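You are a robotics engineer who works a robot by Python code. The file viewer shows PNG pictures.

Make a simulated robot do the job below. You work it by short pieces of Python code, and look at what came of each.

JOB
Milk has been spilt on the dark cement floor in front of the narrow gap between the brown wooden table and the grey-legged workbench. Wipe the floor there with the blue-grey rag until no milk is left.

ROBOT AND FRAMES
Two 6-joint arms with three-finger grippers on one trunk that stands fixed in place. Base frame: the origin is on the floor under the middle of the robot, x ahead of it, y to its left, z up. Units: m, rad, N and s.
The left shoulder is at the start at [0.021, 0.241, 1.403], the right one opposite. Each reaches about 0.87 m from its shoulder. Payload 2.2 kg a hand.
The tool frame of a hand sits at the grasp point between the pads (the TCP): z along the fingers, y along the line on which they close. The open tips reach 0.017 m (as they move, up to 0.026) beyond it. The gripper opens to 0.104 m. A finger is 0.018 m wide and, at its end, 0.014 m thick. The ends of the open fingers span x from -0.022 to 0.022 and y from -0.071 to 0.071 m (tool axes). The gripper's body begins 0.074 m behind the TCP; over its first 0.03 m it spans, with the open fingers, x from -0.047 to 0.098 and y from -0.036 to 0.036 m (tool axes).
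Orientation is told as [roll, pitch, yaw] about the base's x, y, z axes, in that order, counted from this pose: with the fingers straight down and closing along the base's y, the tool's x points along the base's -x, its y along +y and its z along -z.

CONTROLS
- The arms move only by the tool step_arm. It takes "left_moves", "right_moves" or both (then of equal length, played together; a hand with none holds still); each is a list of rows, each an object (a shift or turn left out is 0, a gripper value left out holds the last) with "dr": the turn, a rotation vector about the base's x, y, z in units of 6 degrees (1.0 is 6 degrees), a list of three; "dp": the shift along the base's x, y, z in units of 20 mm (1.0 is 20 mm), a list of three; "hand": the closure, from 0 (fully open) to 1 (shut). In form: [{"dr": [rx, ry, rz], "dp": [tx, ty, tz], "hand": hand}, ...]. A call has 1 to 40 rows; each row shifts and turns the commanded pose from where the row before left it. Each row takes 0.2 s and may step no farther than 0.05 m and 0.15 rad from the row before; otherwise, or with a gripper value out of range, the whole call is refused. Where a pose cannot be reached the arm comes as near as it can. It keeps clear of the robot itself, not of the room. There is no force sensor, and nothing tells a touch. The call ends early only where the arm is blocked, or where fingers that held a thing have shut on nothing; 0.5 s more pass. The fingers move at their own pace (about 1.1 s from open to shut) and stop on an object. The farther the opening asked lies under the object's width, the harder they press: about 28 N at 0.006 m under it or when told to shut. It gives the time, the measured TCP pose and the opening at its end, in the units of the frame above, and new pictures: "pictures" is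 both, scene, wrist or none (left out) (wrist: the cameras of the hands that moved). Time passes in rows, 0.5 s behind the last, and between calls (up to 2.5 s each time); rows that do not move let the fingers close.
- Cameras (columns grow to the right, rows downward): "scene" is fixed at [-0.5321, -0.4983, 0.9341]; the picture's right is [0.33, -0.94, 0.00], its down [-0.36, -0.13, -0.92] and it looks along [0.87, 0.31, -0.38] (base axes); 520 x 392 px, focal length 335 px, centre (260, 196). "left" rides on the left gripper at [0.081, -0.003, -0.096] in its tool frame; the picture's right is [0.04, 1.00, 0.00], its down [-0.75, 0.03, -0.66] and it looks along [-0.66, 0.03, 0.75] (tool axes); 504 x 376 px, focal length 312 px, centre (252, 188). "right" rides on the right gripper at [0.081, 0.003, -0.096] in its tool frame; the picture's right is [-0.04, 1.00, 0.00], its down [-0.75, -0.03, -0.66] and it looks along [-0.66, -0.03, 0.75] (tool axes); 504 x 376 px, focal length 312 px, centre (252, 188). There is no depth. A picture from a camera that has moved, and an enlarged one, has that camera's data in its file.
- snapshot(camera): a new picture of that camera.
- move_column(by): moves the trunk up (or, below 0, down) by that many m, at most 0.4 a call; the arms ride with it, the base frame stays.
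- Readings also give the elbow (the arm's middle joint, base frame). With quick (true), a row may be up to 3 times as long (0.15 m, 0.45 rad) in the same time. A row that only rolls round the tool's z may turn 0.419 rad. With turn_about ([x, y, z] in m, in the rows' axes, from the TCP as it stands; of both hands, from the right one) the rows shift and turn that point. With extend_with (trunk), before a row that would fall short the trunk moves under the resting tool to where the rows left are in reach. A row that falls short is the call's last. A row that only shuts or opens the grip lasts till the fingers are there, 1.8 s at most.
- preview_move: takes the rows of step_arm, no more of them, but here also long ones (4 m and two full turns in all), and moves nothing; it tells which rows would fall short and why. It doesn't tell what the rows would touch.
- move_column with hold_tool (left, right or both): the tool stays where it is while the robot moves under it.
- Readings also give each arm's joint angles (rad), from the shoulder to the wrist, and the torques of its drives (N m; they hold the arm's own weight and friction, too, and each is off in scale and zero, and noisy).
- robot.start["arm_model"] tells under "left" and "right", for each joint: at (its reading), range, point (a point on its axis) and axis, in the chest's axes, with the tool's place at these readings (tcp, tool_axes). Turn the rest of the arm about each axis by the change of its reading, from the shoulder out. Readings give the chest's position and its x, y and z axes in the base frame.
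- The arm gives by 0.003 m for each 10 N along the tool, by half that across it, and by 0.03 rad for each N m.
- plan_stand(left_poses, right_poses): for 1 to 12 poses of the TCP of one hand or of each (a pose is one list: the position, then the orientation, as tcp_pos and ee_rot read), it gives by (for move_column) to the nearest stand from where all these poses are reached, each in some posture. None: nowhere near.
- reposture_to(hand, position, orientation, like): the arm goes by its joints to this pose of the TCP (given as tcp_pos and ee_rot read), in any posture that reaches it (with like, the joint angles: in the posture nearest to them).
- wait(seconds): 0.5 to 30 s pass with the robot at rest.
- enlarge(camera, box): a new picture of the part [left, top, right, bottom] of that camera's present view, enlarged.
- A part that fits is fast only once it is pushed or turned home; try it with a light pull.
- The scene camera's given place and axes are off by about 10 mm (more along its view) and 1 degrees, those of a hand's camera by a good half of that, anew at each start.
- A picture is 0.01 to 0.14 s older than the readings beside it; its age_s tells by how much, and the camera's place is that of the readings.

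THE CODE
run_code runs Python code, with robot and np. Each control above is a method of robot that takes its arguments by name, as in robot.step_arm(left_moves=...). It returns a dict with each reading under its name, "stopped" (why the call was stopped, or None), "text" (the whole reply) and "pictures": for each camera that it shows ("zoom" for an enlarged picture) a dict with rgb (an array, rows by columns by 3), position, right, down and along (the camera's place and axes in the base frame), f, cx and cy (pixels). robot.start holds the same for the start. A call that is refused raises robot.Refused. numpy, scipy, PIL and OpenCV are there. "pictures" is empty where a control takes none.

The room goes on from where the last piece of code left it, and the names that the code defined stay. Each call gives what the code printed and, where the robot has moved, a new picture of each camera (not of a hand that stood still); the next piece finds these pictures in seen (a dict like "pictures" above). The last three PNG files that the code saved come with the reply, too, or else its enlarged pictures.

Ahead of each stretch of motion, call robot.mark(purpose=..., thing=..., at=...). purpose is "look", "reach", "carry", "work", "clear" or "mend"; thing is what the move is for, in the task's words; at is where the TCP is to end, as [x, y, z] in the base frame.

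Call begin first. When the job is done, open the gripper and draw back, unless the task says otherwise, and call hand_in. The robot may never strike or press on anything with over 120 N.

Request:
begin()

```text
The code runs in /workdir/runs/start0.
time_s: 0.0
left_tcp_pos: [0.501, 0.2418, 0.9938]
left_ee_rot: [0.001, 0.0, 0.001]
left_width: 0.1041
left_joint angles: [0.456, 0.0, 0.0, 1.534, 0.0, -1.984, 0.0]
left_joint torques: [16.74, -1.27, -1.06, 8.5, -0.29, -0.3, -0.12]
left_elbow: [0.1965, 0.2398, 1.1083]
right_tcp_pos: [0.2785, -0.3584, 0.9296]
right_ee_rot: [0.0, 0.001, 0.001]
right_width: 0.1039
right_joint angles: [-0.279, 0.583, 0.0, 2.093, 0.564, -1.728, 0.279]
right_joint torques: [4.4, 9.67, 0.43, 4.93, 0.15, 0.02, -0.01]
right_elbow: [-0.0309, -0.4306, 1.1179]
trunk travel left (down, up): [-0.595, 0.147]
chest position: [0.0021, 0.0007, 1.4035]
chest axes: [[1.0, 0.0002, -0.0052], [-0.0002, 1.0, 0.0001], [0.0052, -0.0001, 1.0]]
at 0 s; pictures: scene, right, left
```

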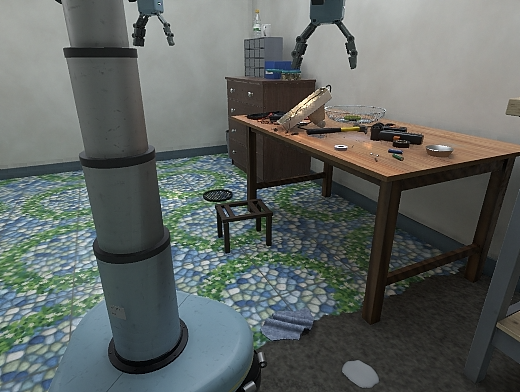

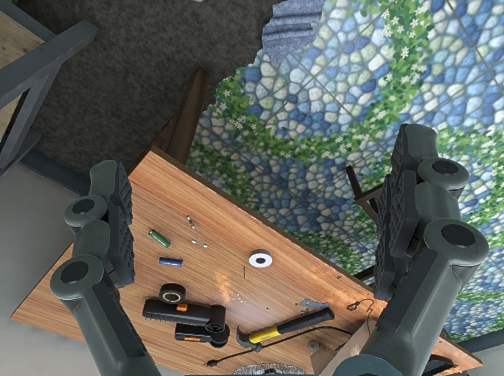

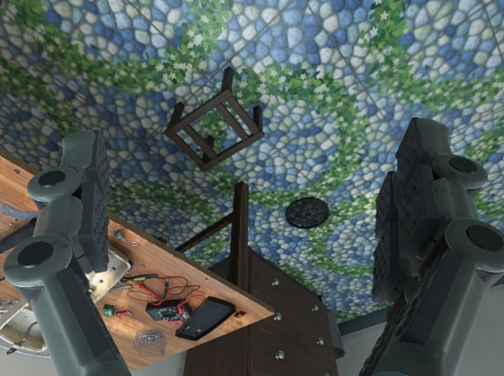

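```python
import json
print(robot.start.keys())
print(robot.start['arm_model'])
for k,p in robot.start['pictures'].items():
    print(k,{a:b for a,b in p.items() if a!='rgb'})
from PIL import Image
z=robot.enlarge(camera='scene',box=[230,270,400,392])
Image.fromarray(z['pictures']['zoom']['rgb']).save('z1.png')
print(z['text'])
z2=robot.enlarge(camera='scene',box=[320,60,520,392])
Image.fromarray(z2['pictures']['zoom']['rgb']).save('z2.png')
z3=robot.enlarge(camera='right',box=[140,0,350,150])
Image.fromarray(z3['pictures']['zoom']['rgb']).save('z3.png')
```

```text
dict_keys(['stopped', 'text', 'time_s', 'left_tcp_pos', 'left_ee_rot', 'left_width', 'left_joint angles', 'left_joint torques', 'left_elbow', 'right_tcp_pos', 'right_ee_rot', 'right_width', 'right_joint angles', 'right_joint torques', 'right_elbow', 'trunk travel left (down, up)', 'chest position', 'chest axes', 'pictures', 'arm_model'])
{'left': {'at': [0.45483, 0.00017, 0.0, 1.53502, 0.00017, -1.98479, 0.00035], 'range': [[-1.15192, 2.96706], [-0.40143, 2.56563], [0.0, 0.0], [0.03491, 2.51327], [-2.86234, 2.86234], [-2.00713, 2.00713], [-3.00197, 3.00197]], 'point': [[0.0196, 0.1703, 0.0002], [0.0196, 0.2413, 0.0002], [0.0649, 0.2413, -0.0922], [0.1978, 0.2413, -0.2947], [0.3028, 0.2413, -0.2812], [0.4996, 0.2414, -0.1935], [0.4998, 0.2414, -0.2485]], 'axis': [[0.0, -1.0, 0.0001], [0.8982, 0.0, 0.4396], [0.0, 0.0, 0.0], [0.0001, -1.0, -0.0001], [-0.9134, 0.0, -0.4071], [0.0, -1.0, 0.0001], [-0.0052, 0.0001, 1.0]], 'slides': [False, False, False, False, False, False, False], 'tcp': [0.5007, 0.2413, -0.4056], 'tool_axes': [[-1.0, -0.0004, -0.0052], [-0.0004, 1.0, -0.0001], [0.0052, -0.0001, -1.0]]}, 'right': {'at': [-0.27943, 0.58242, 0.0, 2.09195, 0.56374, -1.7277, 0.28013], 'range': [[-1.15192, 2.96706], [-0.40143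, 2.56563], [0.0, 0.0], [0.03491, 2.51327], [-2.86234, 2.86234], [-2.00713, 2.00713], [-3.00197, 3.00197]], 'point': [[0.0196, -0.1701, 0.0003], [0.0196, -0.2411, 0.0003], [-0.0041, -0.2977, -0.0824], [-0.0301, -0.4299, -0.2836], [0.0745, -0.4166, -0.2927], [0.2788, -0.3576, -0.2581], [0.2791, -0.3576, -0.3131]], 'axis': [[0.0, -1.0, 0.0001], [-0.9613, 0.0, 0.2755], [0.0, 0.0, 0.0], [0.1515, -0.8351, 0.5288], [0.9482, 0.2738, 0.1608], [0.2772, -0.9608, 0.0017], [0.0049, -0.0003, -1.0]], 'slides': [False, False, False, False, False, False, False], 'tcp': [0.2798, -0.3577, -0.4702], 'tool_axes': [[-1.0, -0.0008, -0.0049], [-0.0008, 1.0, -0.0003], [0.0049, -0.0003, -1.0]]}}
scene {'position': array([-0.5321, -0.4983,  0.9341]), 'right': array([ 0.3334, -0.9428,  0.    ]), 'down': array([-0.3599, -0.1273, -0.9243]), 'along': array([ 0.8714,  0.3082, -0.3817]), 'f': 334.7, 'cx': 260.0, 'cy': 196.0, 'age_s': 0.088}
right {'position': array([ 0.1983, -0.3538,  1.0261]), 'right': array([ 3.820e-02,  9.992e-01, -1.000e-04]), 'down': array([ 0.7554, -0.0289,  0.6547]), 'along': array([ 0.6542, -0.0251, -0.7558]), 'f': 312.2, 'cx': 252.0, 'cy': 188.0, 'age_s': 0.042}
left {'position': array([0.4185, 0.2373, 1.0908]), 'right': array([-4.100e-02,  9.992e-01,  3.000e-04]), 'down': array([0.7532, 0.0307, 0.657 ]), 'along': array([ 0.6565,  0.0272, -0.7539]), 'f': 312.2, 'cx': 252.0, 'cy': 188.0, 'age_s': 0.052}
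3.06 times; it has an f, cx and cy of its own
at 0 s; pictures: z1.png, z2.png, z3.png
```

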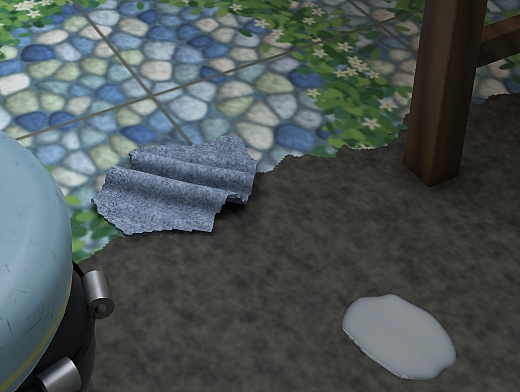

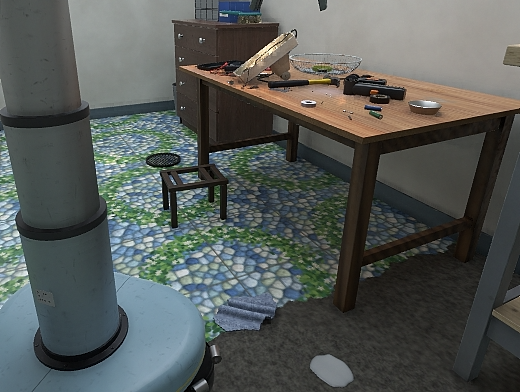

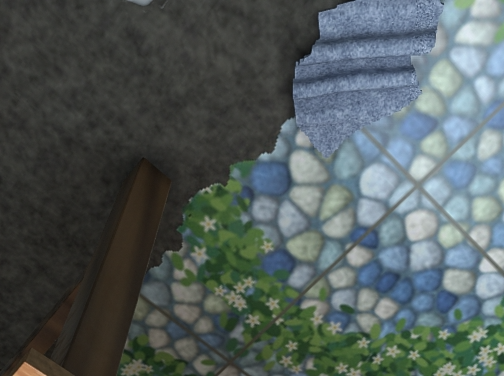

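```python
def ray(p,u,v):
    d=p['along']+p['right']*(u-p['cx'])/p['f']+p['down']*(v-p['cy'])/p['f']
    return np.array(p['position']),d/np.linalg.norm(d)
def hit(p,u,v,z=0):
    o,d=ray(p,u,v); return o+d*(z-o[2])/d[2]
def proj(p,X):
    d=np.array(X)-p['position']; a=d@p['along']
    return np.array([p['cx']+p['f']*(d@p['right'])/a,p['cy']+p['f']*(d@p['down'])/a])
def tri(p1,uv1,p2,uv2):
    o1,d1=ray(p1,*uv1);o2,d2=ray(p2,*uv2)
    t=np.linalg.lstsq(np.c_[d1,-d2],o2-o1,rcond=None)[0]
    a=o1+t[0]*d1;b=o2+t[1]*d2
    return (a+b)/2,np.linalg.norm(a-b)
np.set_printoptions(precision=4,suppress=True)
S=robot.start['pictures']['scene'];R0=robot.start['pictures']['right'];L0=robot.start['pictures']['left']
Z1=z['pictures']['zoom'];Z2=z2['pictures']['zoom'];Z3=z3['pictures']['zoom']
print('puddle',[hit(Z1,*q) for q in [(342,322),(390,294),(456,357),(415,380),(398,337),(435,320),(368,356)]])
print('rag',[hit(Z1,*q) for q in [(92,200),(122,233),(212,232),(249,200),(257,162),(240,137),(150,140)]])
print('rag r',[hit(Z3,*q) for q in [(320,12),(293,80),(295,120),(325,158),(420,95),(440,15)]])
print('tableleg',hit(Z1,430,186),hit(Z3,143,158),hit(Z3,170,178))
print('table corner',tri(S,(388,177),R0,(153,149)))
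print('table corner2',tri(S,(232,117),L0,(275,313)))
print('bench leg',hit(S,474,381),hit(S,465,374))
print('bench R', hit(R0,90,21),hit(R0,97,30))
print('base',hit(S,253,345,0.2),hit(S,253,345,0.3),hit(S,262,360,0.1))
for i,b in enumerate([[440,60,520,230],[420,230,520,392]]):
    Image.fromarray(robot.enlarge(camera='scene',box=b)['pictures']['zoom']['rgb']).save(f'a{i}.png')
Z4=robot.enlarge(camera='right',box=[0,0,200,200])['pictures']['zoom']
Image.fromarray(Z4['rgb']).save('a2.png')
```

```text
puddle [array([ 0.301 , -0.4853, -0.    ]), array([ 0.3548, -0.5305,  0.    ]), array([ 0.2975, -0.6003,  0.    ]), array([ 0.2567, -0.5623,  0.    ]), array([ 0.302 , -0.5426,  0.    ]), array([ 0.3365, -0.5782,  0.    ]), array([ 0.2686, -0.5153,  0.    ])]
rag [array([ 0.3754, -0.1776,  0.    ]), array([ 0.3385, -0.2279,  0.    ]), array([ 0.3751, -0.3269,  0.    ]), array([ 0.4391, -0.3577,  0.    ]), array([ 0.5066, -0.3545,  0.    ]), array([ 0.5448, -0.3245,  0.    ]), array([ 0.4998, -0.2143,  0.    ])]
rag r [array([ 0.391 , -0.2997,  0.    ]), array([ 0.4654, -0.3334,  0.    ]), array([ 0.5141, -0.3316,  0.    ]), array([ 0.5648, -0.2918,  0.    ]), array([ 0.4895, -0.1708,  0.    ]), array([ 0.3997, -0.1552,  0.    ])]
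tableleg [ 0.5367 -0.5644 -0.    ] [ 0.5554 -0.5379  0.    ] [ 0.5839 -0.5048  0.    ]
table corner (array([ 0.4782, -0.5346,  0.6035]), np.float64(0.018820871474187817))
table corner2 (array([1.3646, 0.3514, 0.6021]), np.float64(0.005828361559435515))
bench leg [ 0.3947 -0.8802  0.    ] [ 0.4137 -0.8587  0.    ]
bench R [ 0.412  -0.8438  0.    ] [ 0.437  -0.8319  0.    ]
base [ 0.1197 -0.2473  0.2   ] [ 0.0309 -0.2815  0.3   ] [ 0.1645 -0.2583  0.1   ]
at 0 s; pictures: a0.png, a1.png, a2.png
```

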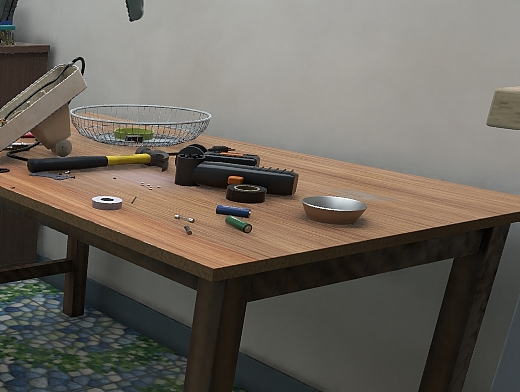

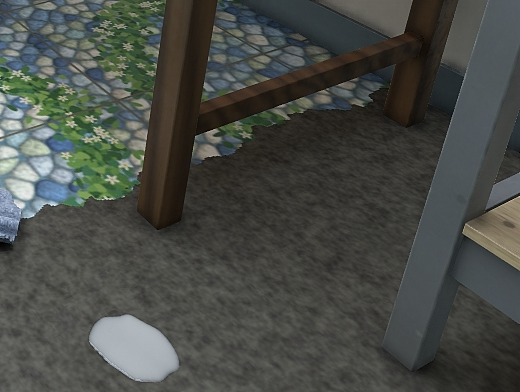

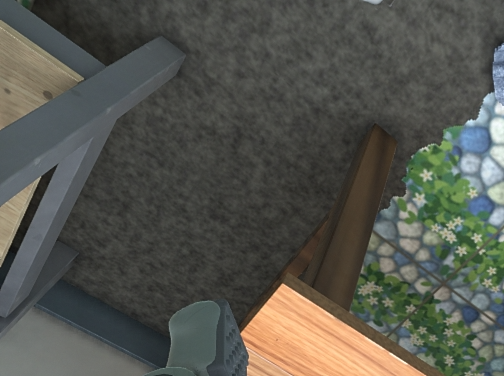

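```python
for pose in [[0.44,-0.25,0.01,0,0,0],[0.44,-0.25,0.01,0,0,1.57],[0.44,-0.25,0.01,0,0,-1.57],[0.31,-0.53,0.02,0,0,0],[0.31,-0.53,0.02,0,0,1.57],[0.31,-0.53,0.02,0,0,-1.57],[0.31,-0.65,0.02,0,0,1.57],[0.44,-0.25,0.01,0,-0.4,0]]:
    try:
        r=robot.plan_stand(right_poses=[pose]); print(pose,r['text'])
    except Exception as e: print(pose,e)
Z5=robot.enlarge(camera='right',box=[250,0,334,63])['pictures']['zoom']
Image.fromarray(Z5['rgb']).resize((1008,752),Image.LANCZOS).save('a0.png')
Z6=robot.enlarge(camera='scene',box=[250,295,330,355])['pictures']['zoom']
Image.fromarray(Z6['rgb']).resize((1040,784),Image.LANCZOS).save('a1.png')
```

```text
[0.44, -0.25, 0.01, 0, 0, 0] by: None
[0.44, -0.25, 0.01, 0, 0, 1.57] by: None
[0.44, -0.25, 0.01, 0, 0, -1.57] by: None
[0.31, -0.53, 0.02, 0, 0, 0] by: None
[0.31, -0.53, 0.02, 0, 0, 1.57] by: None
[0.31, -0.53, 0.02, 0, 0, -1.57] by: None
[0.31, -0.65, 0.02, 0, 0, 1.57] by: None
[0.44, -0.25, 0.01, 0, -0.4, 0] by: None
at 0 s; pictures: scene, a0.png, a1.png
```

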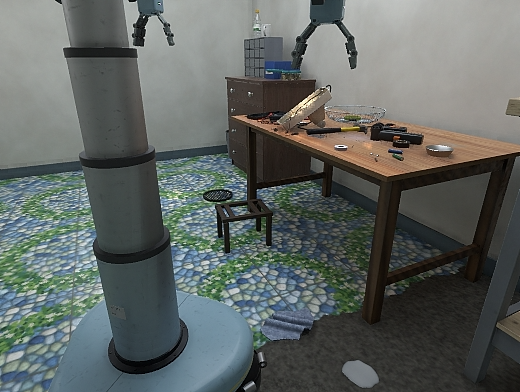

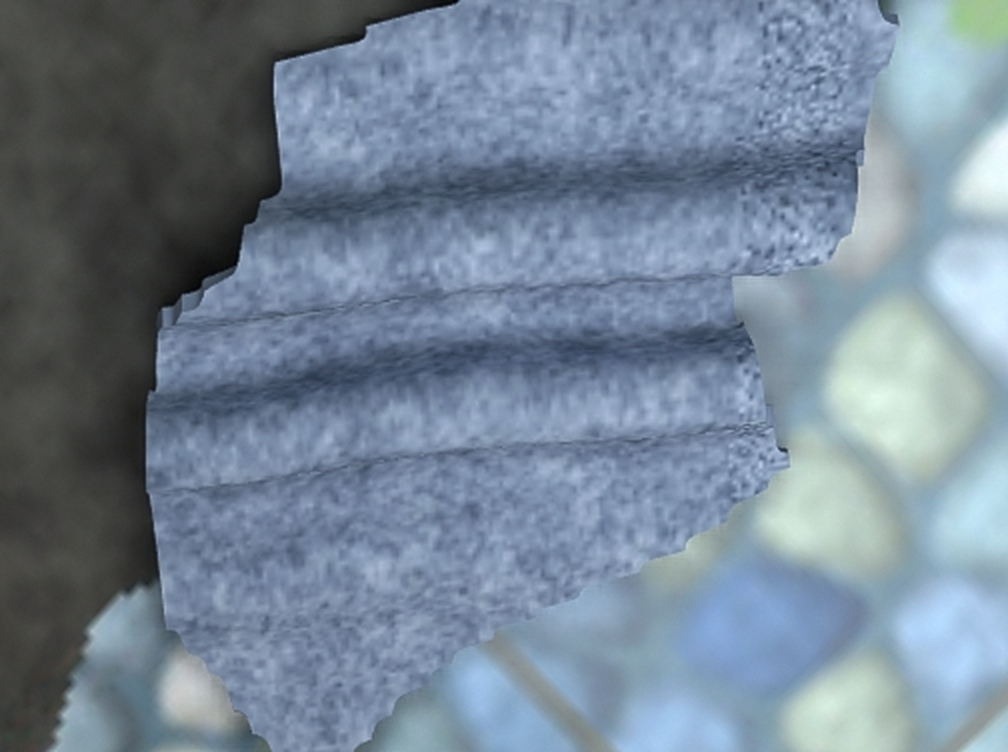

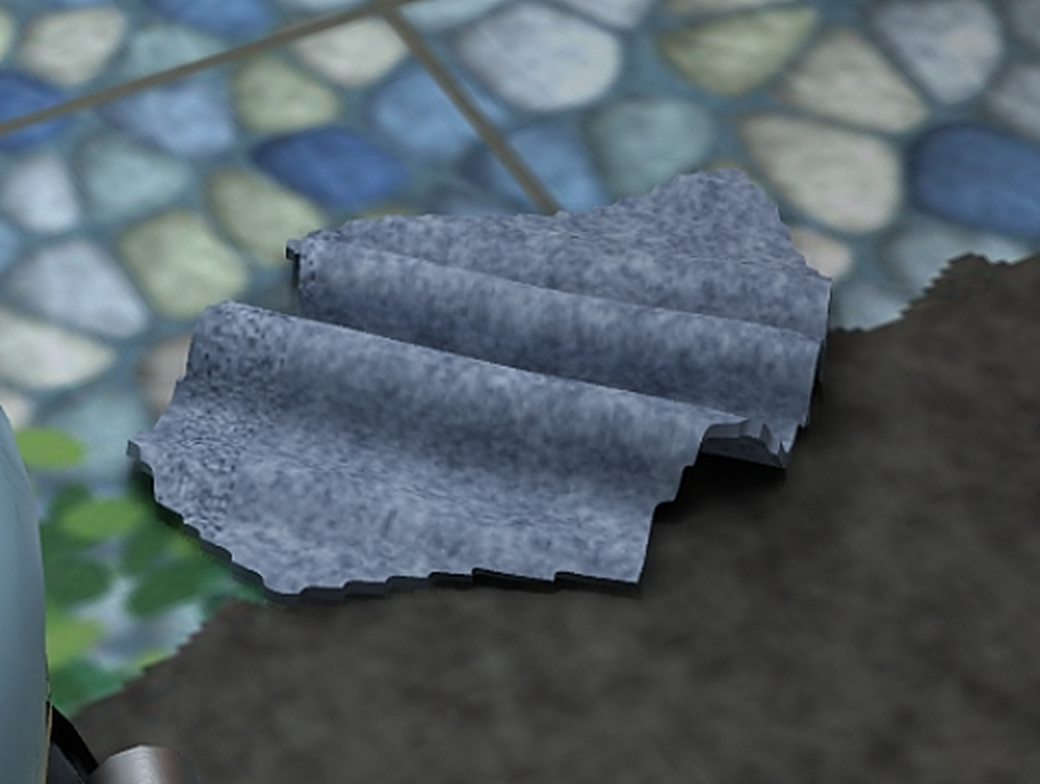

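```python
import time
t=time.time()
for pose in [[0.44,-0.25,0.4,0,0,0],[0.44,-0.25,0.2,0,0,0],[0.44,-0.25,0.1,0,0,0],[0.44,-0.25,0.05,0,0,0],[0.44,-0.25,0.1,0,-0.5,0],[0.44,-0.25,0.05,0,-0.5,0],[0.44,-0.25,0.02,0,-0.5,0],[0.40,-0.25,0.02,0,-0.45,0],[0.36,-0.25,0.02,0,-0.45,0],[0.31,-0.53,0.04,-0.33,-0.33,0],[0.31,-0.53,0.1,-0.33,-0.33,0]]:
    try:
        r=robot.plan_stand(right_poses=[pose]); print(pose,r['text'])
    except Exception as e: print(pose,e)
print(time.time()-t)
r=robot.preview_move(right_moves=[{'dp':[8,5,-45.5]}]);print(r['text'])
```

```text
[0.44, -0.25, 0.4, 0, 0, 0] by: -0.4
[0.44, -0.25, 0.2, 0, 0, 0] by: -0.5
[0.44, -0.25, 0.1, 0, 0, 0] by: None
[0.44, -0.25, 0.05, 0, 0, 0] by: None
[0.44, -0.25, 0.1, 0, -0.5, 0] by: None
[0.44, -0.25, 0.05, 0, -0.5, 0] by: None
[0.44, -0.25, 0.02, 0, -0.5, 0] by: None
[0.4, -0.25, 0.02, 0, -0.45, 0] by: None
[0.36, -0.25, 0.02, 0, -0.45, 0] by: None
[0.31, -0.53, 0.04, -0.33, -0.33, 0] by: None
[0.31, -0.53, 0.1, -0.33, -0.33, 0] by: None
0.6043610572814941
right hand would fall short: row 1 (row 1: the arm is stretched; short by 0.605 m and 0.0 rad; no clear posture reaches the last pose from here; with extend_with the robot looks for a place from which the rows are in reach)
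at 0 s; pictures: scene
```

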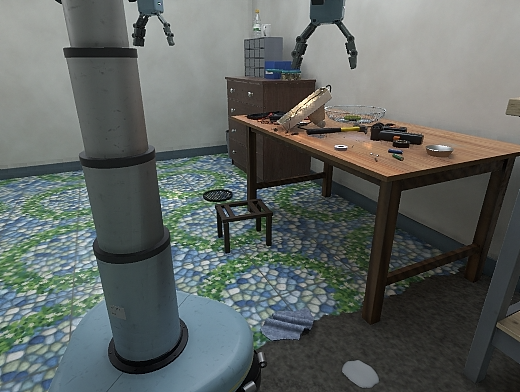

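```python
def ps(pose):
    r=robot.plan_stand(right_poses=[list(map(float,pose))]); return r['by']
for zz in np.arange(0.8,0.08,-0.04):
    print(round(zz,2),ps([0.44,-0.25,zz,0,0,0]),end=' | ')
print()
for x,y in [(0.1,-0.45),(0.2,-0.45),(0.3,-0.45),(0.35,-0.25),(0.44,-0.25),(0.55,-0.25),(0.65,-0.25),(0.75,-0.25),(0.85,-0.25)]:
    last=None
    for zz in np.arange(0.6,-0.06,-0.02):
        b=ps([x,y,zz,0,0,0])
        if b is not None: last=(round(zz,2),b)
    print(x,y,last)
```

```text
0.8 -0.1 | 0.76 -0.1 | 0.72 -0.2 | 0.68 -0.2 | 0.64 -0.2 | 0.6 -0.3 | 0.56 -0.3 | 0.52 -0.3 | 0.48 -0.4 | 0.44 -0.4 | 0.4 -0.4 | 0.36 -0.5 | 0.32 -0.5 | 0.28 -0.5 | 0.24 -0.5 | 0.2 -0.5 | 0.16 -0.5 | 0.12 None | 
0.1 -0.45 (np.float64(0.1), -0.5)
0.2 -0.45 (np.float64(0.1), -0.5)
0.3 -0.45 (np.float64(0.14), -0.5)
0.35 -0.25 (np.float64(0.12), -0.5)
0.44 -0.25 (np.float64(0.16), -0.5)
0.55 -0.25 (np.float64(0.24), -0.5)
0.65 -0.25 (np.float64(0.38), -0.5)
0.75 -0.25 None
0.85 -0.25 None
at 0 s; pictures: scene
```

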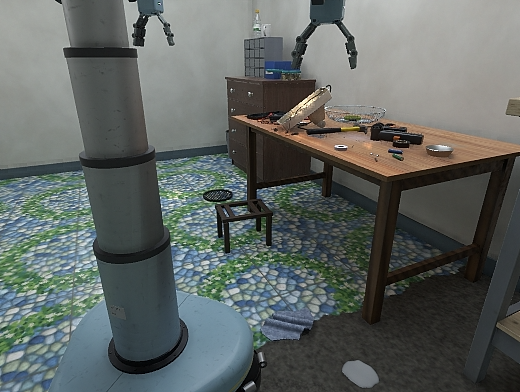

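```python
robot.mark(purpose='reach',thing='blue-grey rag',at=[0.44,-0.25,0.025])
r=robot.move_column(by=-0.4);print(r['text'])
```

```text
time_s: 5.3
left_tcp_pos: [0.4702, 0.2412, 0.5213]
left_ee_rot: [-0.003, 0.154, 0.0]
left_width: 0.1041
left_joint angles: [0.469, 0.002, 0.0, 1.606, 0.007, -2.012, 0.002]
left_joint torques: [13.16, -0.71, -0.94, 8.89, -0.18, -0.67, -0.13]
left_elbow: [0.1895, 0.2401, 0.6733]
right_tcp_pos: [0.2783, -0.3582, 0.5323]
right_ee_rot: [-0.001, 0.003, -0.001]
right_width: 0.1039
right_joint angles: [-0.272, 0.737, 0.0, 2.231, 0.634, -1.602, 0.424]
right_joint torques: [2.69, 9.59, 0.44, 4.8, 0.21, -0.09, -0.01]
right_elbow: [-0.017, -0.4726, 0.7614]
trunk travel left (down, up): [-0.195, 0.547]
chest position: [0.0571, -0.0004, 1.0015]
chest axes: [[0.9761, 0.0, -0.2173], [0.0, 1.0, 0.0001], [0.2173, -0.0001, 0.9761]]
the left hand was carried 0.03 m aside
at 5 s; pictures: scene, right, left
```

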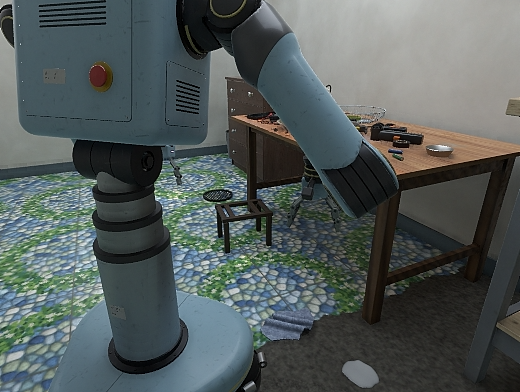

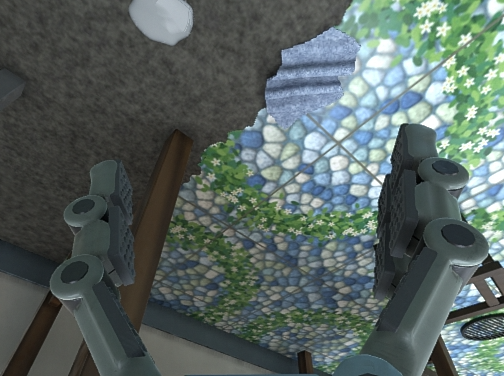

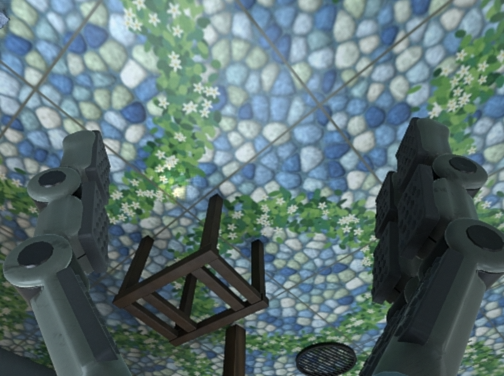

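```python
R1=seen['right'];S1=seen['scene'];L1=seen['left']
print({a:b for a,b in R1.items() if a!='rgb'})
for x,y in [(0.1,-0.45),(0.2,-0.45),(0.31,-0.53),(0.31,-0.62),(0.35,-0.25),(0.44,-0.25),(0.55,-0.25),(0.65,-0.25),(0.70,-0.25),(0.75,-0.25),(0.8,-0.25),(0.85,-0.25)]:
    last={}
    for zz in np.arange(0.6,-0.06,-0.01):
        b=ps([x,y,zz,0,0,0])
        if b is not None: last[b]=round(float(zz),2)
    print(x,y,last)
Z7=robot.enlarge(camera='right',box=[240,15,400,135])['pictures']['zoom']
Image.fromarray(Z7['rgb']).resize((1008,752),Image.LANCZOS).save('a0.png')
Z8=robot.enlarge(camera='right',box=[90,0,250,120])['pictures']['zoom']
Image.fromarray(Z8['rgb']).resize((1008,752),Image.LANCZOS).save('a1.png')
```

```text
{'position': array([ 0.197 , -0.3547,  0.6275]), 'right': array([ 0.0391,  0.9992, -0.0034]), 'down': array([ 0.756 , -0.0274,  0.654 ]), 'along': array([ 0.6534, -0.0282, -0.7565]), 'f': 312.2, 'cx': 252.0, 'cy': 188.0, 'age_s': 0.044}
0.1 -0.45 {0.2: 0.57, 0.1: 0.47, 0.0: 0.3, -0.1: 0.09}
0.2 -0.45 {0.1: 0.5, 0.0: 0.31, -0.1: 0.1}
0.31 -0.53 {0.1: 0.54, 0.0: 0.41, -0.1: 0.17}
0.31 -0.62 {0.1: 0.54, 0.0: 0.41, -0.1: 0.23}
0.35 -0.25 {0.1: 0.56, 0.0: 0.33, -0.1: 0.11}
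0.44 -0.25 {0.1: 0.56, 0.0: 0.4, -0.1: 0.15}
0.55 -0.25 {0.1: 0.6, 0.0: 0.49, -0.1: 0.24}
0.65 -0.25 {0.0: 0.55, -0.1: 0.37}
0.7 -0.25 {-0.1: 0.48}
0.75 -0.25 {}
0.8 -0.25 {}
0.85 -0.25 {}
at 5 s; pictures: scene, a0.png, a1.png
```

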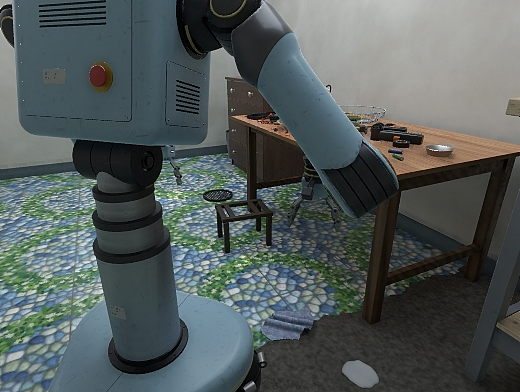

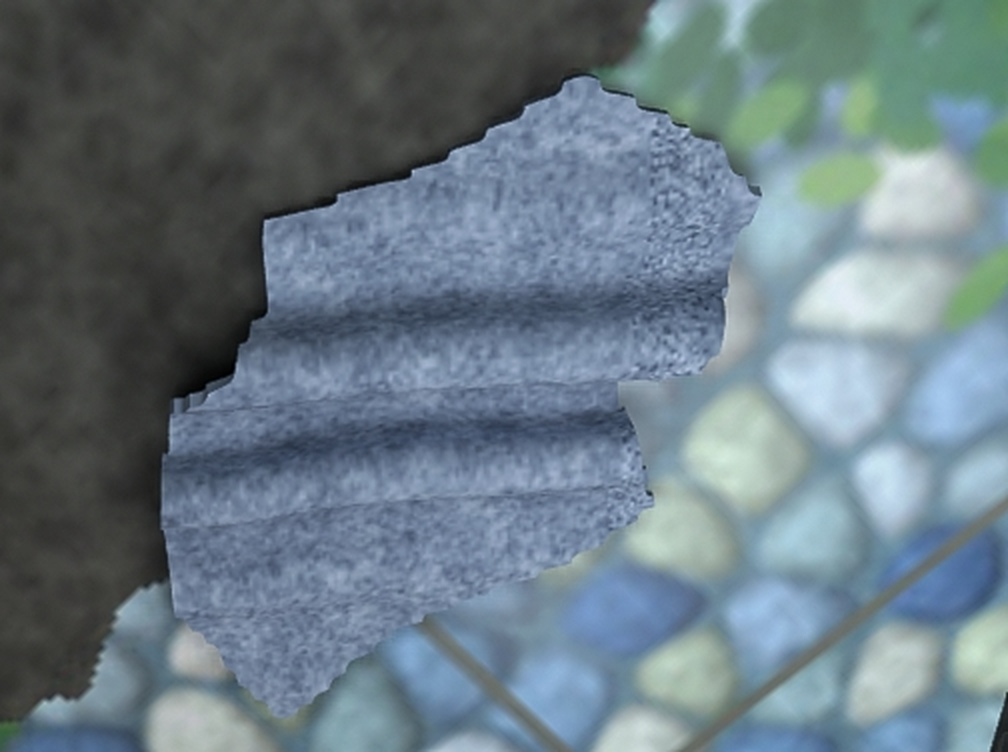

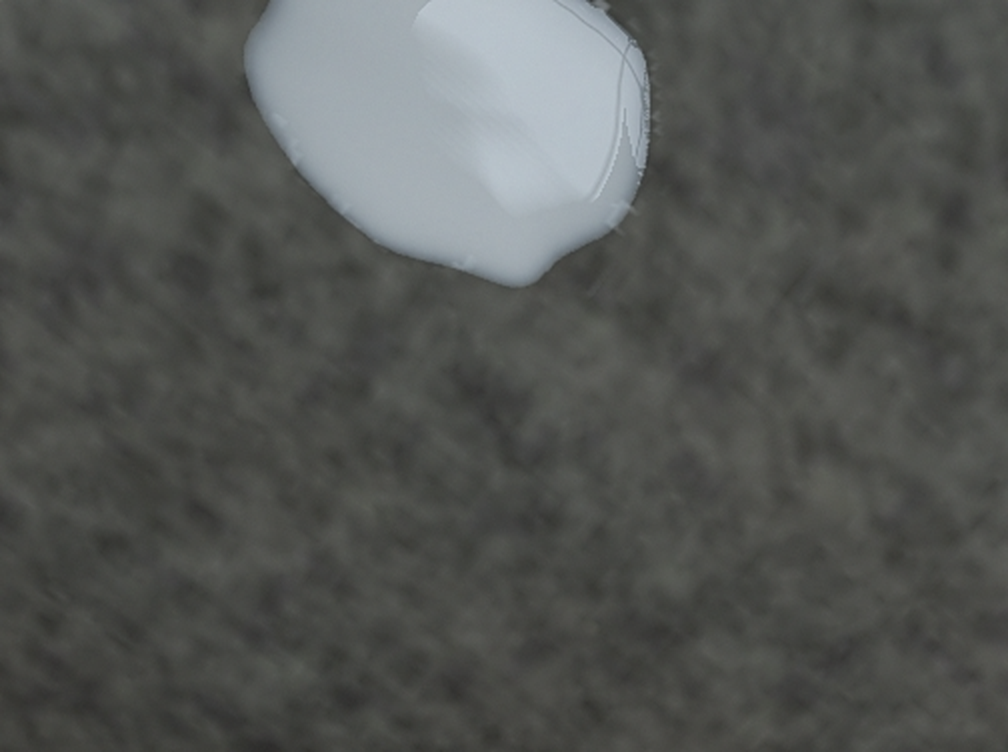

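```python
r=robot.move_column(by=-0.195);print(r['text'])
```

```text
time_s: 8.2
left_tcp_pos: [0.3991, 0.2413, 0.2401]
left_ee_rot: [0.0, 0.404, 0.0]
left_width: 0.1041
left_joint angles: [0.473, 0.0, 0.0, 1.621, 0.002, -2.007, 0.0]
left_joint torques: [8.17, -0.64, -0.94, 8.34, -0.15, -0.93, -0.12]
left_elbow: [0.1643, 0.2414, 0.4548]
right_tcp_pos: [0.2799, -0.3586, 0.3375]
right_ee_rot: [0.002, 0.001, -0.003]
right_width: 0.1039
right_joint angles: [-0.297, 0.983, 0.0, 2.36, 0.646, -1.346, 0.651]
right_joint torques: [0.82, 8.93, 0.38, 4.17, 0.08, -0.04, -0.04]
right_elbow: [0.0252, -0.5276, 0.6431]
trunk travel left (down, up): [0.0, 0.742]
chest position: [0.1232, 0.0003, 0.8074]
chest axes: [[0.8812, 0.0, -0.4727], [0.0, 1.0, 0.0001], [0.4727, -0.0001, 0.8812]]
the left hand was carried 0.071 m aside
at 8 s; pictures: scene, right, left
```

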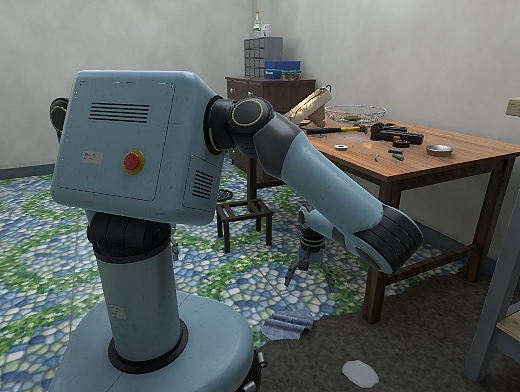

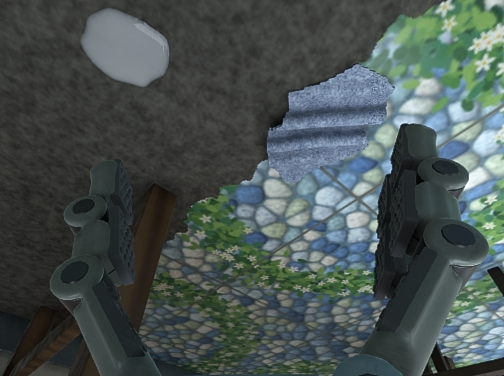

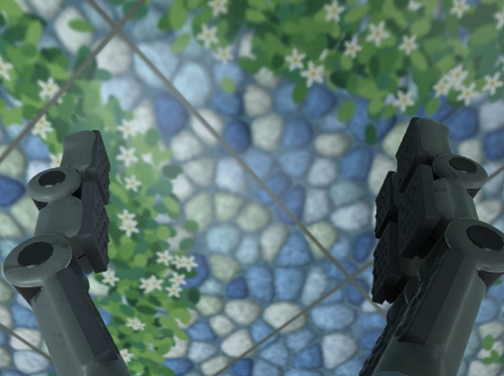

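```python
R2=seen['right'];S2=seen['scene'];L2=seen['left'];st=r
print({a:b for a,b in R2.items() if a!='rgb'})
def zoom(cam,box,fn=None,s=2):
    Z=robot.enlarge(camera=cam,box=box)['pictures']['zoom']
    if fn:
        h,w=Z['rgb'].shape[:2]
        Image.fromarray(Z['rgb']).resize((w*s,h*s),Image.LANCZOS).save(fn)
    return Z
Z9=zoom('right',[235,50,425,192],'a0.png')
Z10=zoom('right',[50,0,210,120],'a1.png')
Z11=zoom('scene',[325,340,395,392],'a2.png')
```

```text
{'position': array([ 0.1983, -0.3532,  0.4325]), 'right': array([0.0423, 0.9991, 0.0028]), 'down': array([ 0.7542, -0.0337,  0.6557]), 'along': array([ 0.6552, -0.0256, -0.755 ]), 'f': 312.2, 'cx': 252.0, 'cy': 188.0, 'age_s': 0.033}
at 8 s; pictures: a0.png, a1.png, a2.png
```

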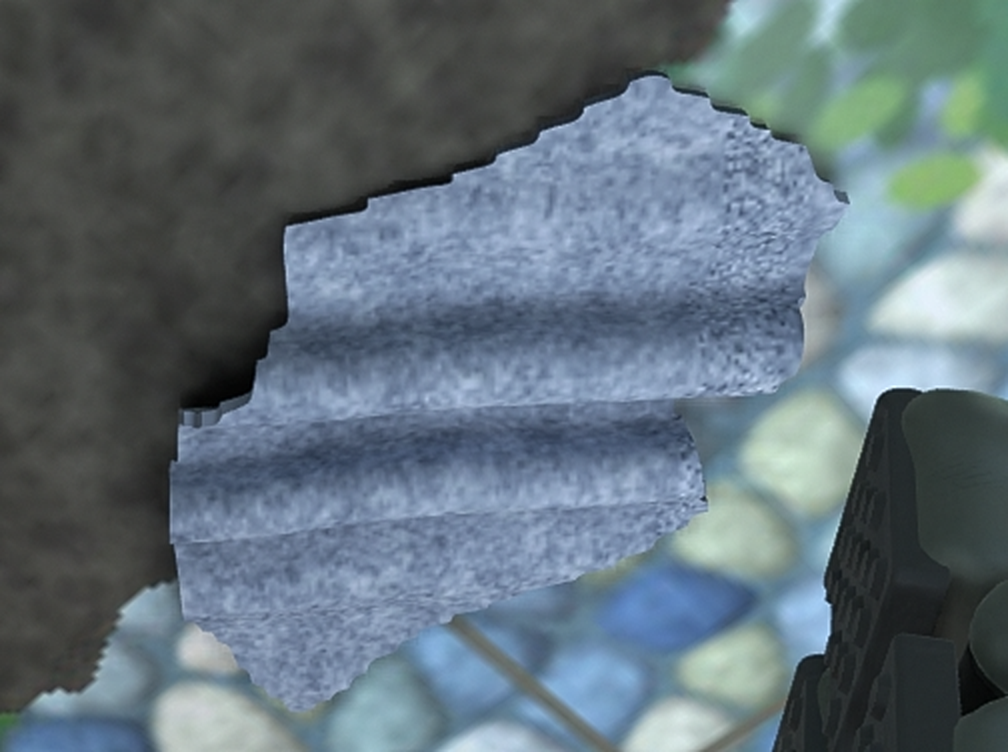

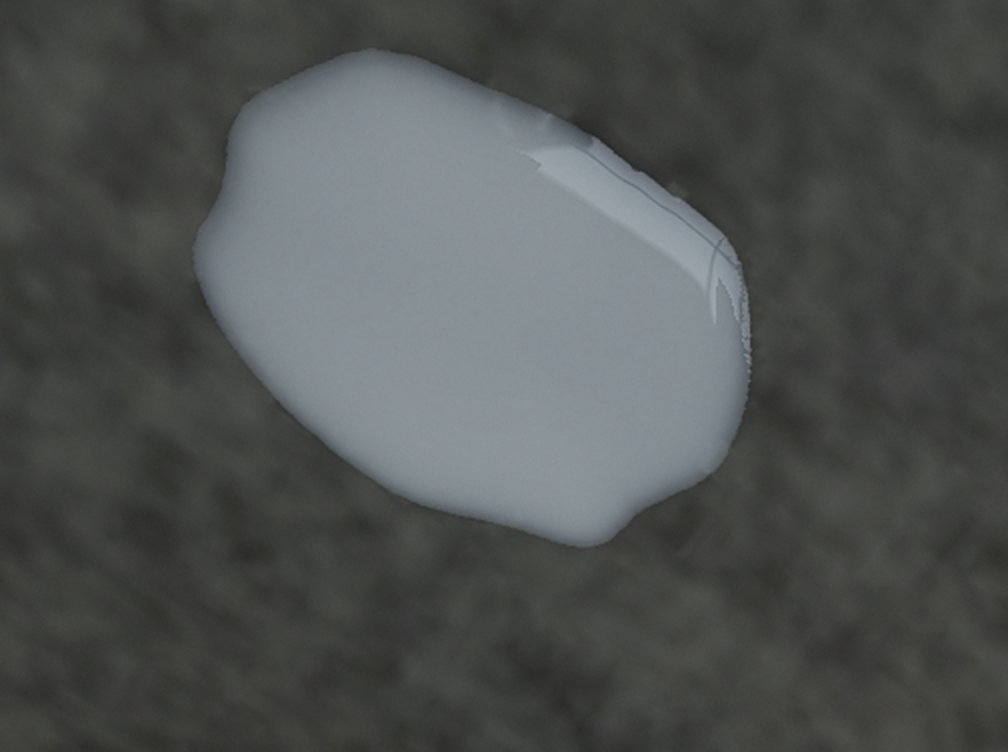

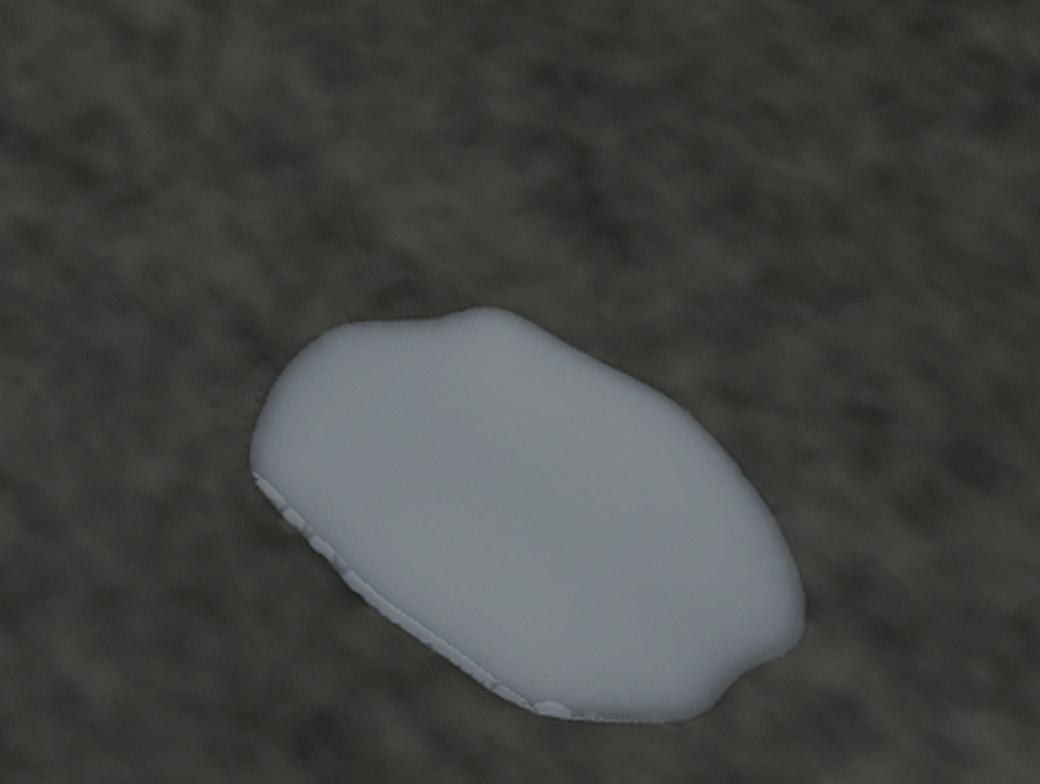

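```python
import cv2
from scipy.spatial.transform import Rotation as Rot
from scipy.optimize import least_squares
def ortho(p,x0,x1,y0,y1,res=0.001,z=0):
    xs=np.arange(x1,x0,-res);ys=np.arange(y1,y0,-res)
    X,Y=np.meshgrid(xs,ys,indexing='ij')
    d=np.stack([X,Y,np.full_like(X,z)],-1)-p['position']
    a=d@p['along'];u=p['cx']+p['f']*(d@p['right'])/a-0.5;v=p['cy']+p['f']*(d@p['down'])/a-0.5
    u[a<=0]=-10
    return cv2.remap(p['rgb'],u.astype('f4'),v.astype('f4'),cv2.INTER_CUBIC)
ZS=zoom('scene',[200,225,400,375])
ZR=zoom('right',[170,0,504,250])
box=(0.2,1.1,-0.7,0.25);res=0.0015
views={'S':ZS,'R0':R0,'R1':R1,'R2':R2}
O={k:ortho(p,*box,res) for k,p in views.items()}
Image.fromarray(np.vstack([np.hstack([O['S'],O['R0']]),np.hstack([O['R1'],O['R2']])])).save('a0.png')
def match(A,B,w=24,s=30,step=20,th=0.8):
    A=cv2.GaussianBlur(A,(0,0),1.2);B=cv2.GaussianBlur(B,(0,0),1.2)
    out=[]
    for i in range(w+s,A.shape[0]-w-s,step):
        for j in range(w+s,A.shape[1]-w-s,step):
            T=A[i-w:i+w,j-w:j+w]
            if (T.sum(-1)<5).any() or T.mean()<100: continue
            c=cv2.matchTemplate(B[i-w-s:i+w+s,j-w-s:j+w+s],T,cv2.TM_CCOEFF_NORMED)
            a,b=np.unravel_index(c.argmax(),c.shape)
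            if c.max()>th and 0<a<2*s and 0<b<2*s:
                da=(c[a-1,b]-c[a+1,b])/(2*(c[a-1,b]-2*c[a,b]+c[a+1,b]));db=(c[a,b-1]-c[a,b+1])/(2*(c[a,b-1]-2*c[a,b]+c[a,b+1]))
                out.append((i,j,i+a-s+da,j+b-s+db))
    return np.array(out)
M=[]
for a,b in [('S','R0'),('S','R1'),('S','R2'),('R0','R1'),('R0','R2'),('R1','R2')]:
    m=match(O[a],O[b]);n=0
    for i,j,k,l in m:
        Xa=np.array([box[1]-i*res,box[3]-j*res,0]);Xb=np.array([box[1]-k*res,box[3]-l*res,0])
        if 0.31<Xa[0]<0.6 and -0.39<Xa[1]<-0.12: continue
        M.append((a,proj(views[a],Xa),b,proj(views[b],Xb)));n+=1
    print(a,b,n)
def corr(p,q):
    C=np.c_[p['right'],p['down'],p['along']];C2=C@Rot.from_rotvec(q[:3]).as_matrix()
    d=dict(p);d.update(right=C2[:,0],down=C2[:,1],along=C2[:,2],position=p['position']+C@q[3:6]);return d
def resid(q):
    V={k:corr(p,q[:6] if k[0]=='S' else q[6:]) for k,p in views.items()}
    e=np.concatenate([(hit(V[a],*u)-hit(V[b],*v))[:2] for a,u,b,v in M])/0.002
    e=np.sign(e)*np.sqrt(np.log1p(e*e))
    return np.r_[e*0.4,q/np.array([.012]*3+[.008,.008,.015]+[.007]*3+[.005]*3)]
sol=least_squares(resid,np.zeros(12),x_scale=0.01);Q=sol.x;print(Q,np.median(abs(sol.fun[:-12]))*0.002/0.4)
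```

```text
S R0 138
S R1 66
S R2 28
R0 R1 132
R0 R2 66
R1 R2 104
[ 0.0047 -0.0049 -0.0007  0.0016  0.0001  0.0128  0.0043 -0.0127 -0.0068
 -0.0013 -0.0027  0.0009] 0.0007495553022776832
at 8 s; pictures: a0.png
```

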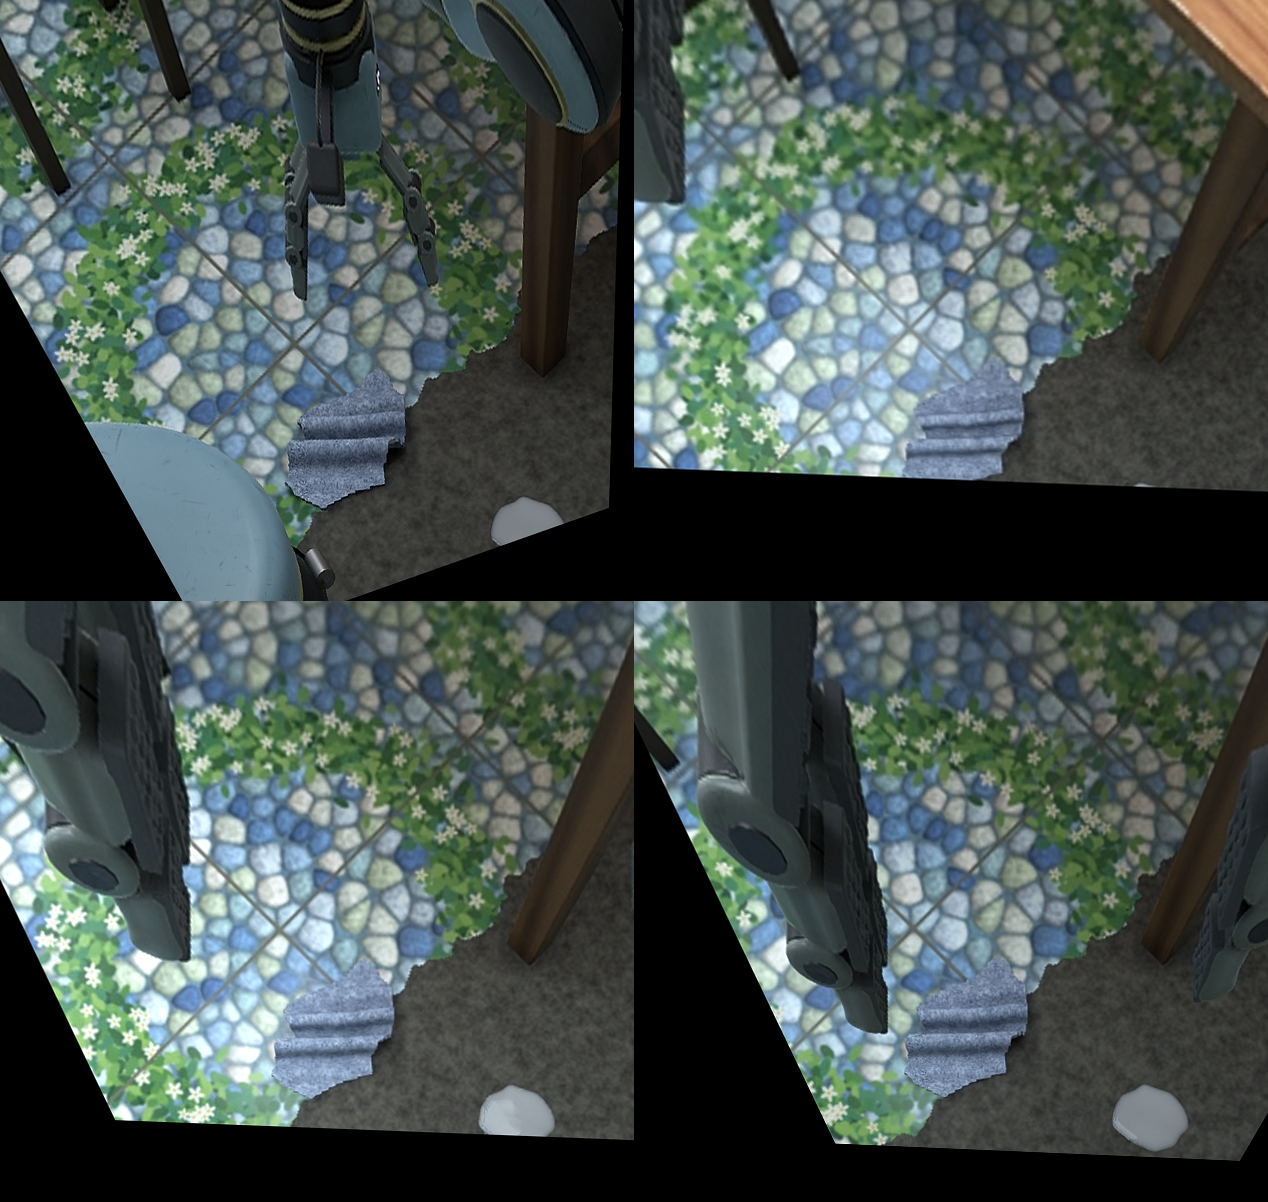

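```python
cS=lambda p:corr(p,Q[:6]);cR=lambda p:corr(p,Q[6:])
V=[cR(Z5),cR(Z7),cR(Z9),cS(Z6)]
def mtri(obs):
    A=np.zeros((3,3));b=np.zeros(3)
    for p,uv in obs:
        o,d=ray(p,*uv);P=np.eye(3)-np.outer(d,d);A+=P;b+=P@o
    return np.linalg.solve(A,b)
h=lambda *a:(a[0]/2,a[1]/2)
print('near right corner',mtri(zip(V,[h(275,63),h(264,220),h(286,227),h(640,582)])))
print('ridge2 left end',mtri(zip(V,[h(789,464),h(653,505),h(707,511),h(288,241)])))
print('far tip',mtri(zip(V[1:],[h(282,716),h(298,711),h(725,170)])))
print('left corner',mtri(zip(V,[h(897,25),h(760,196),h(848,204),h(128,442)])))
print('far right',mtri(zip(V,[h(166,628),h(175,615),h(184,618),h(831,279)])))
bx=(0.33,0.58,-0.37,-0.14)
zs=np.arange(-0.005,0.05,0.001);cost=[]
for zz in zs:
    I=[ortho(p,*bx,0.0005,zz).mean(-1).astype('f4') for p in V]
    I=[cv2.GaussianBlur(i,(0,0),1.5)-cv2.GaussianBlur(i,(0,0),8) for i in I]
    G=lambda a:cv2.GaussianBlur(a,(0,0),sigmaX=16,sigmaY=3)
    c=0
    for a in range(4):
        for b in range(a):
            c=c+G(I[a]*I[b])/np.sqrt(G(I[a]**2)*G(I[b]**2)+1)
    cost.append(c)
cost=np.array(cost);H=zs[cost.argmax(0)]
xs=np.arange(bx[1],bx[0],-0.0005);ys=np.arange(bx[3],bx[2],-0.0005)
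for y in [-0.22,-0.26,-0.30]:
    j=abs(ys-y).argmin();print(y,[(int(round(xs[i]*1000)),int(round(H[i,j]*1000))) for i in range(len(xs)-40,60,-10)])
Hc=cv2.applyColorMap(np.clip(H/0.045*255,0,255).astype('u1'),cv2.COLORMAP_JET)[...,::-1]
Image.fromarray(np.hstack([Hc,ortho(V[1],*bx,0.0005,0.012)])).save('a0.png')
pud=np.array([hit(cR(Z10),*h(*q)) for q in [(370,48),(245,105),(195,255),(260,380),(400,497),(588,546),(720,465),(750,340),(725,240),(560,118)]]);print(pud)
```

```text
near right corner [ 0.3841 -0.3176  0.0057]
ridge2 left end [ 0.4786 -0.1871  0.0061]
far tip [ 0.5535 -0.3066  0.0063]
left corner [ 0.3811 -0.171   0.0105]
far right [ 0.5106 -0.3456  0.0113]
-0.22 [(350, 23), (355, 3), (360, 3), (365, 22), (370, 19), (375, 1), (380, 20), (385, 10), (390, 8), (395, 6), (400, 5), (405, 25), (410, 13), (415, 35), (420, 28), (425, 26), (430, 29), (435, 23), (440, 7), (445, 17), (450, 8), (455, 26), (460, 25), (465, 26), (470, 21), (475, 23), (480, 10), (485, 7), (490, 7), (495, 7), (500, 6), (505, 10), (510, 4), (515, 1), (520, 1), (525, 1), (530, 2), (535, -2), (540, 2), (545, 3)]
-0.26 [(350, -2), (355, 3), (360, 0), (365, 1), (370, 40), (375, 34), (380, 10), (385, 9), (390, 8), (395, 11), (400, 5), (405, 21), (410, 16), (415, 2), (420, 28), (425, 26), (430, 18), (435, 16), (440, 9), (445, 12), (450, 9), (455, 24), (460, 25), (465, 22), (470, 22), (475, 30), (480, 25), (485, 8), (490, 11), (495, 10), (500, 10), (505, 8), (510, 7), (515, 4), (520, 5), (525, 3), (530, 1), (535, 0), (540, -1), (545, -2)]
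-0.3 [(350, 0), (355, -1), (360, 0), (365, -1), (370, -5), (375, 3), (380, 5), (385, 8), (390, 7), (395, 6), (400, 6), (405, 4), (410, 23), (415, 14), (420, 33), (425, 28), (430, 22), (435, 26), (440, 12), (445, 30), (450, 16), (455, 7), (460, 24), (465, 25), (470, 24), (475, 20), (480, 6), (485, 15), (490, 10), (495, 11), (500, 12), (505, 11), (510, 8), (515, 6), (520, 5), (525, 6), (530, 8), (535, 12), (540, 7), (545, 2)]
[[ 0.2703 -0.5377  0.    ]
 [ 0.2791 -0.566   0.    ]
 [ 0.3061 -0.5873  0.    ]
 [ 0.3316 -0.5834  0.    ]
 [ 0.3581 -0.5617  0.    ]
 [ 0.3711 -0.5225  0.    ]
 [ 0.3539 -0.4881  0.    ]
 [ 0.3278 -0.4756  0.    ]
 [ 0.3078 -0.4764  0.    ]
 [ 0.284  -0.5041  0.    ]]
at 8 s; pictures: a0.png
```

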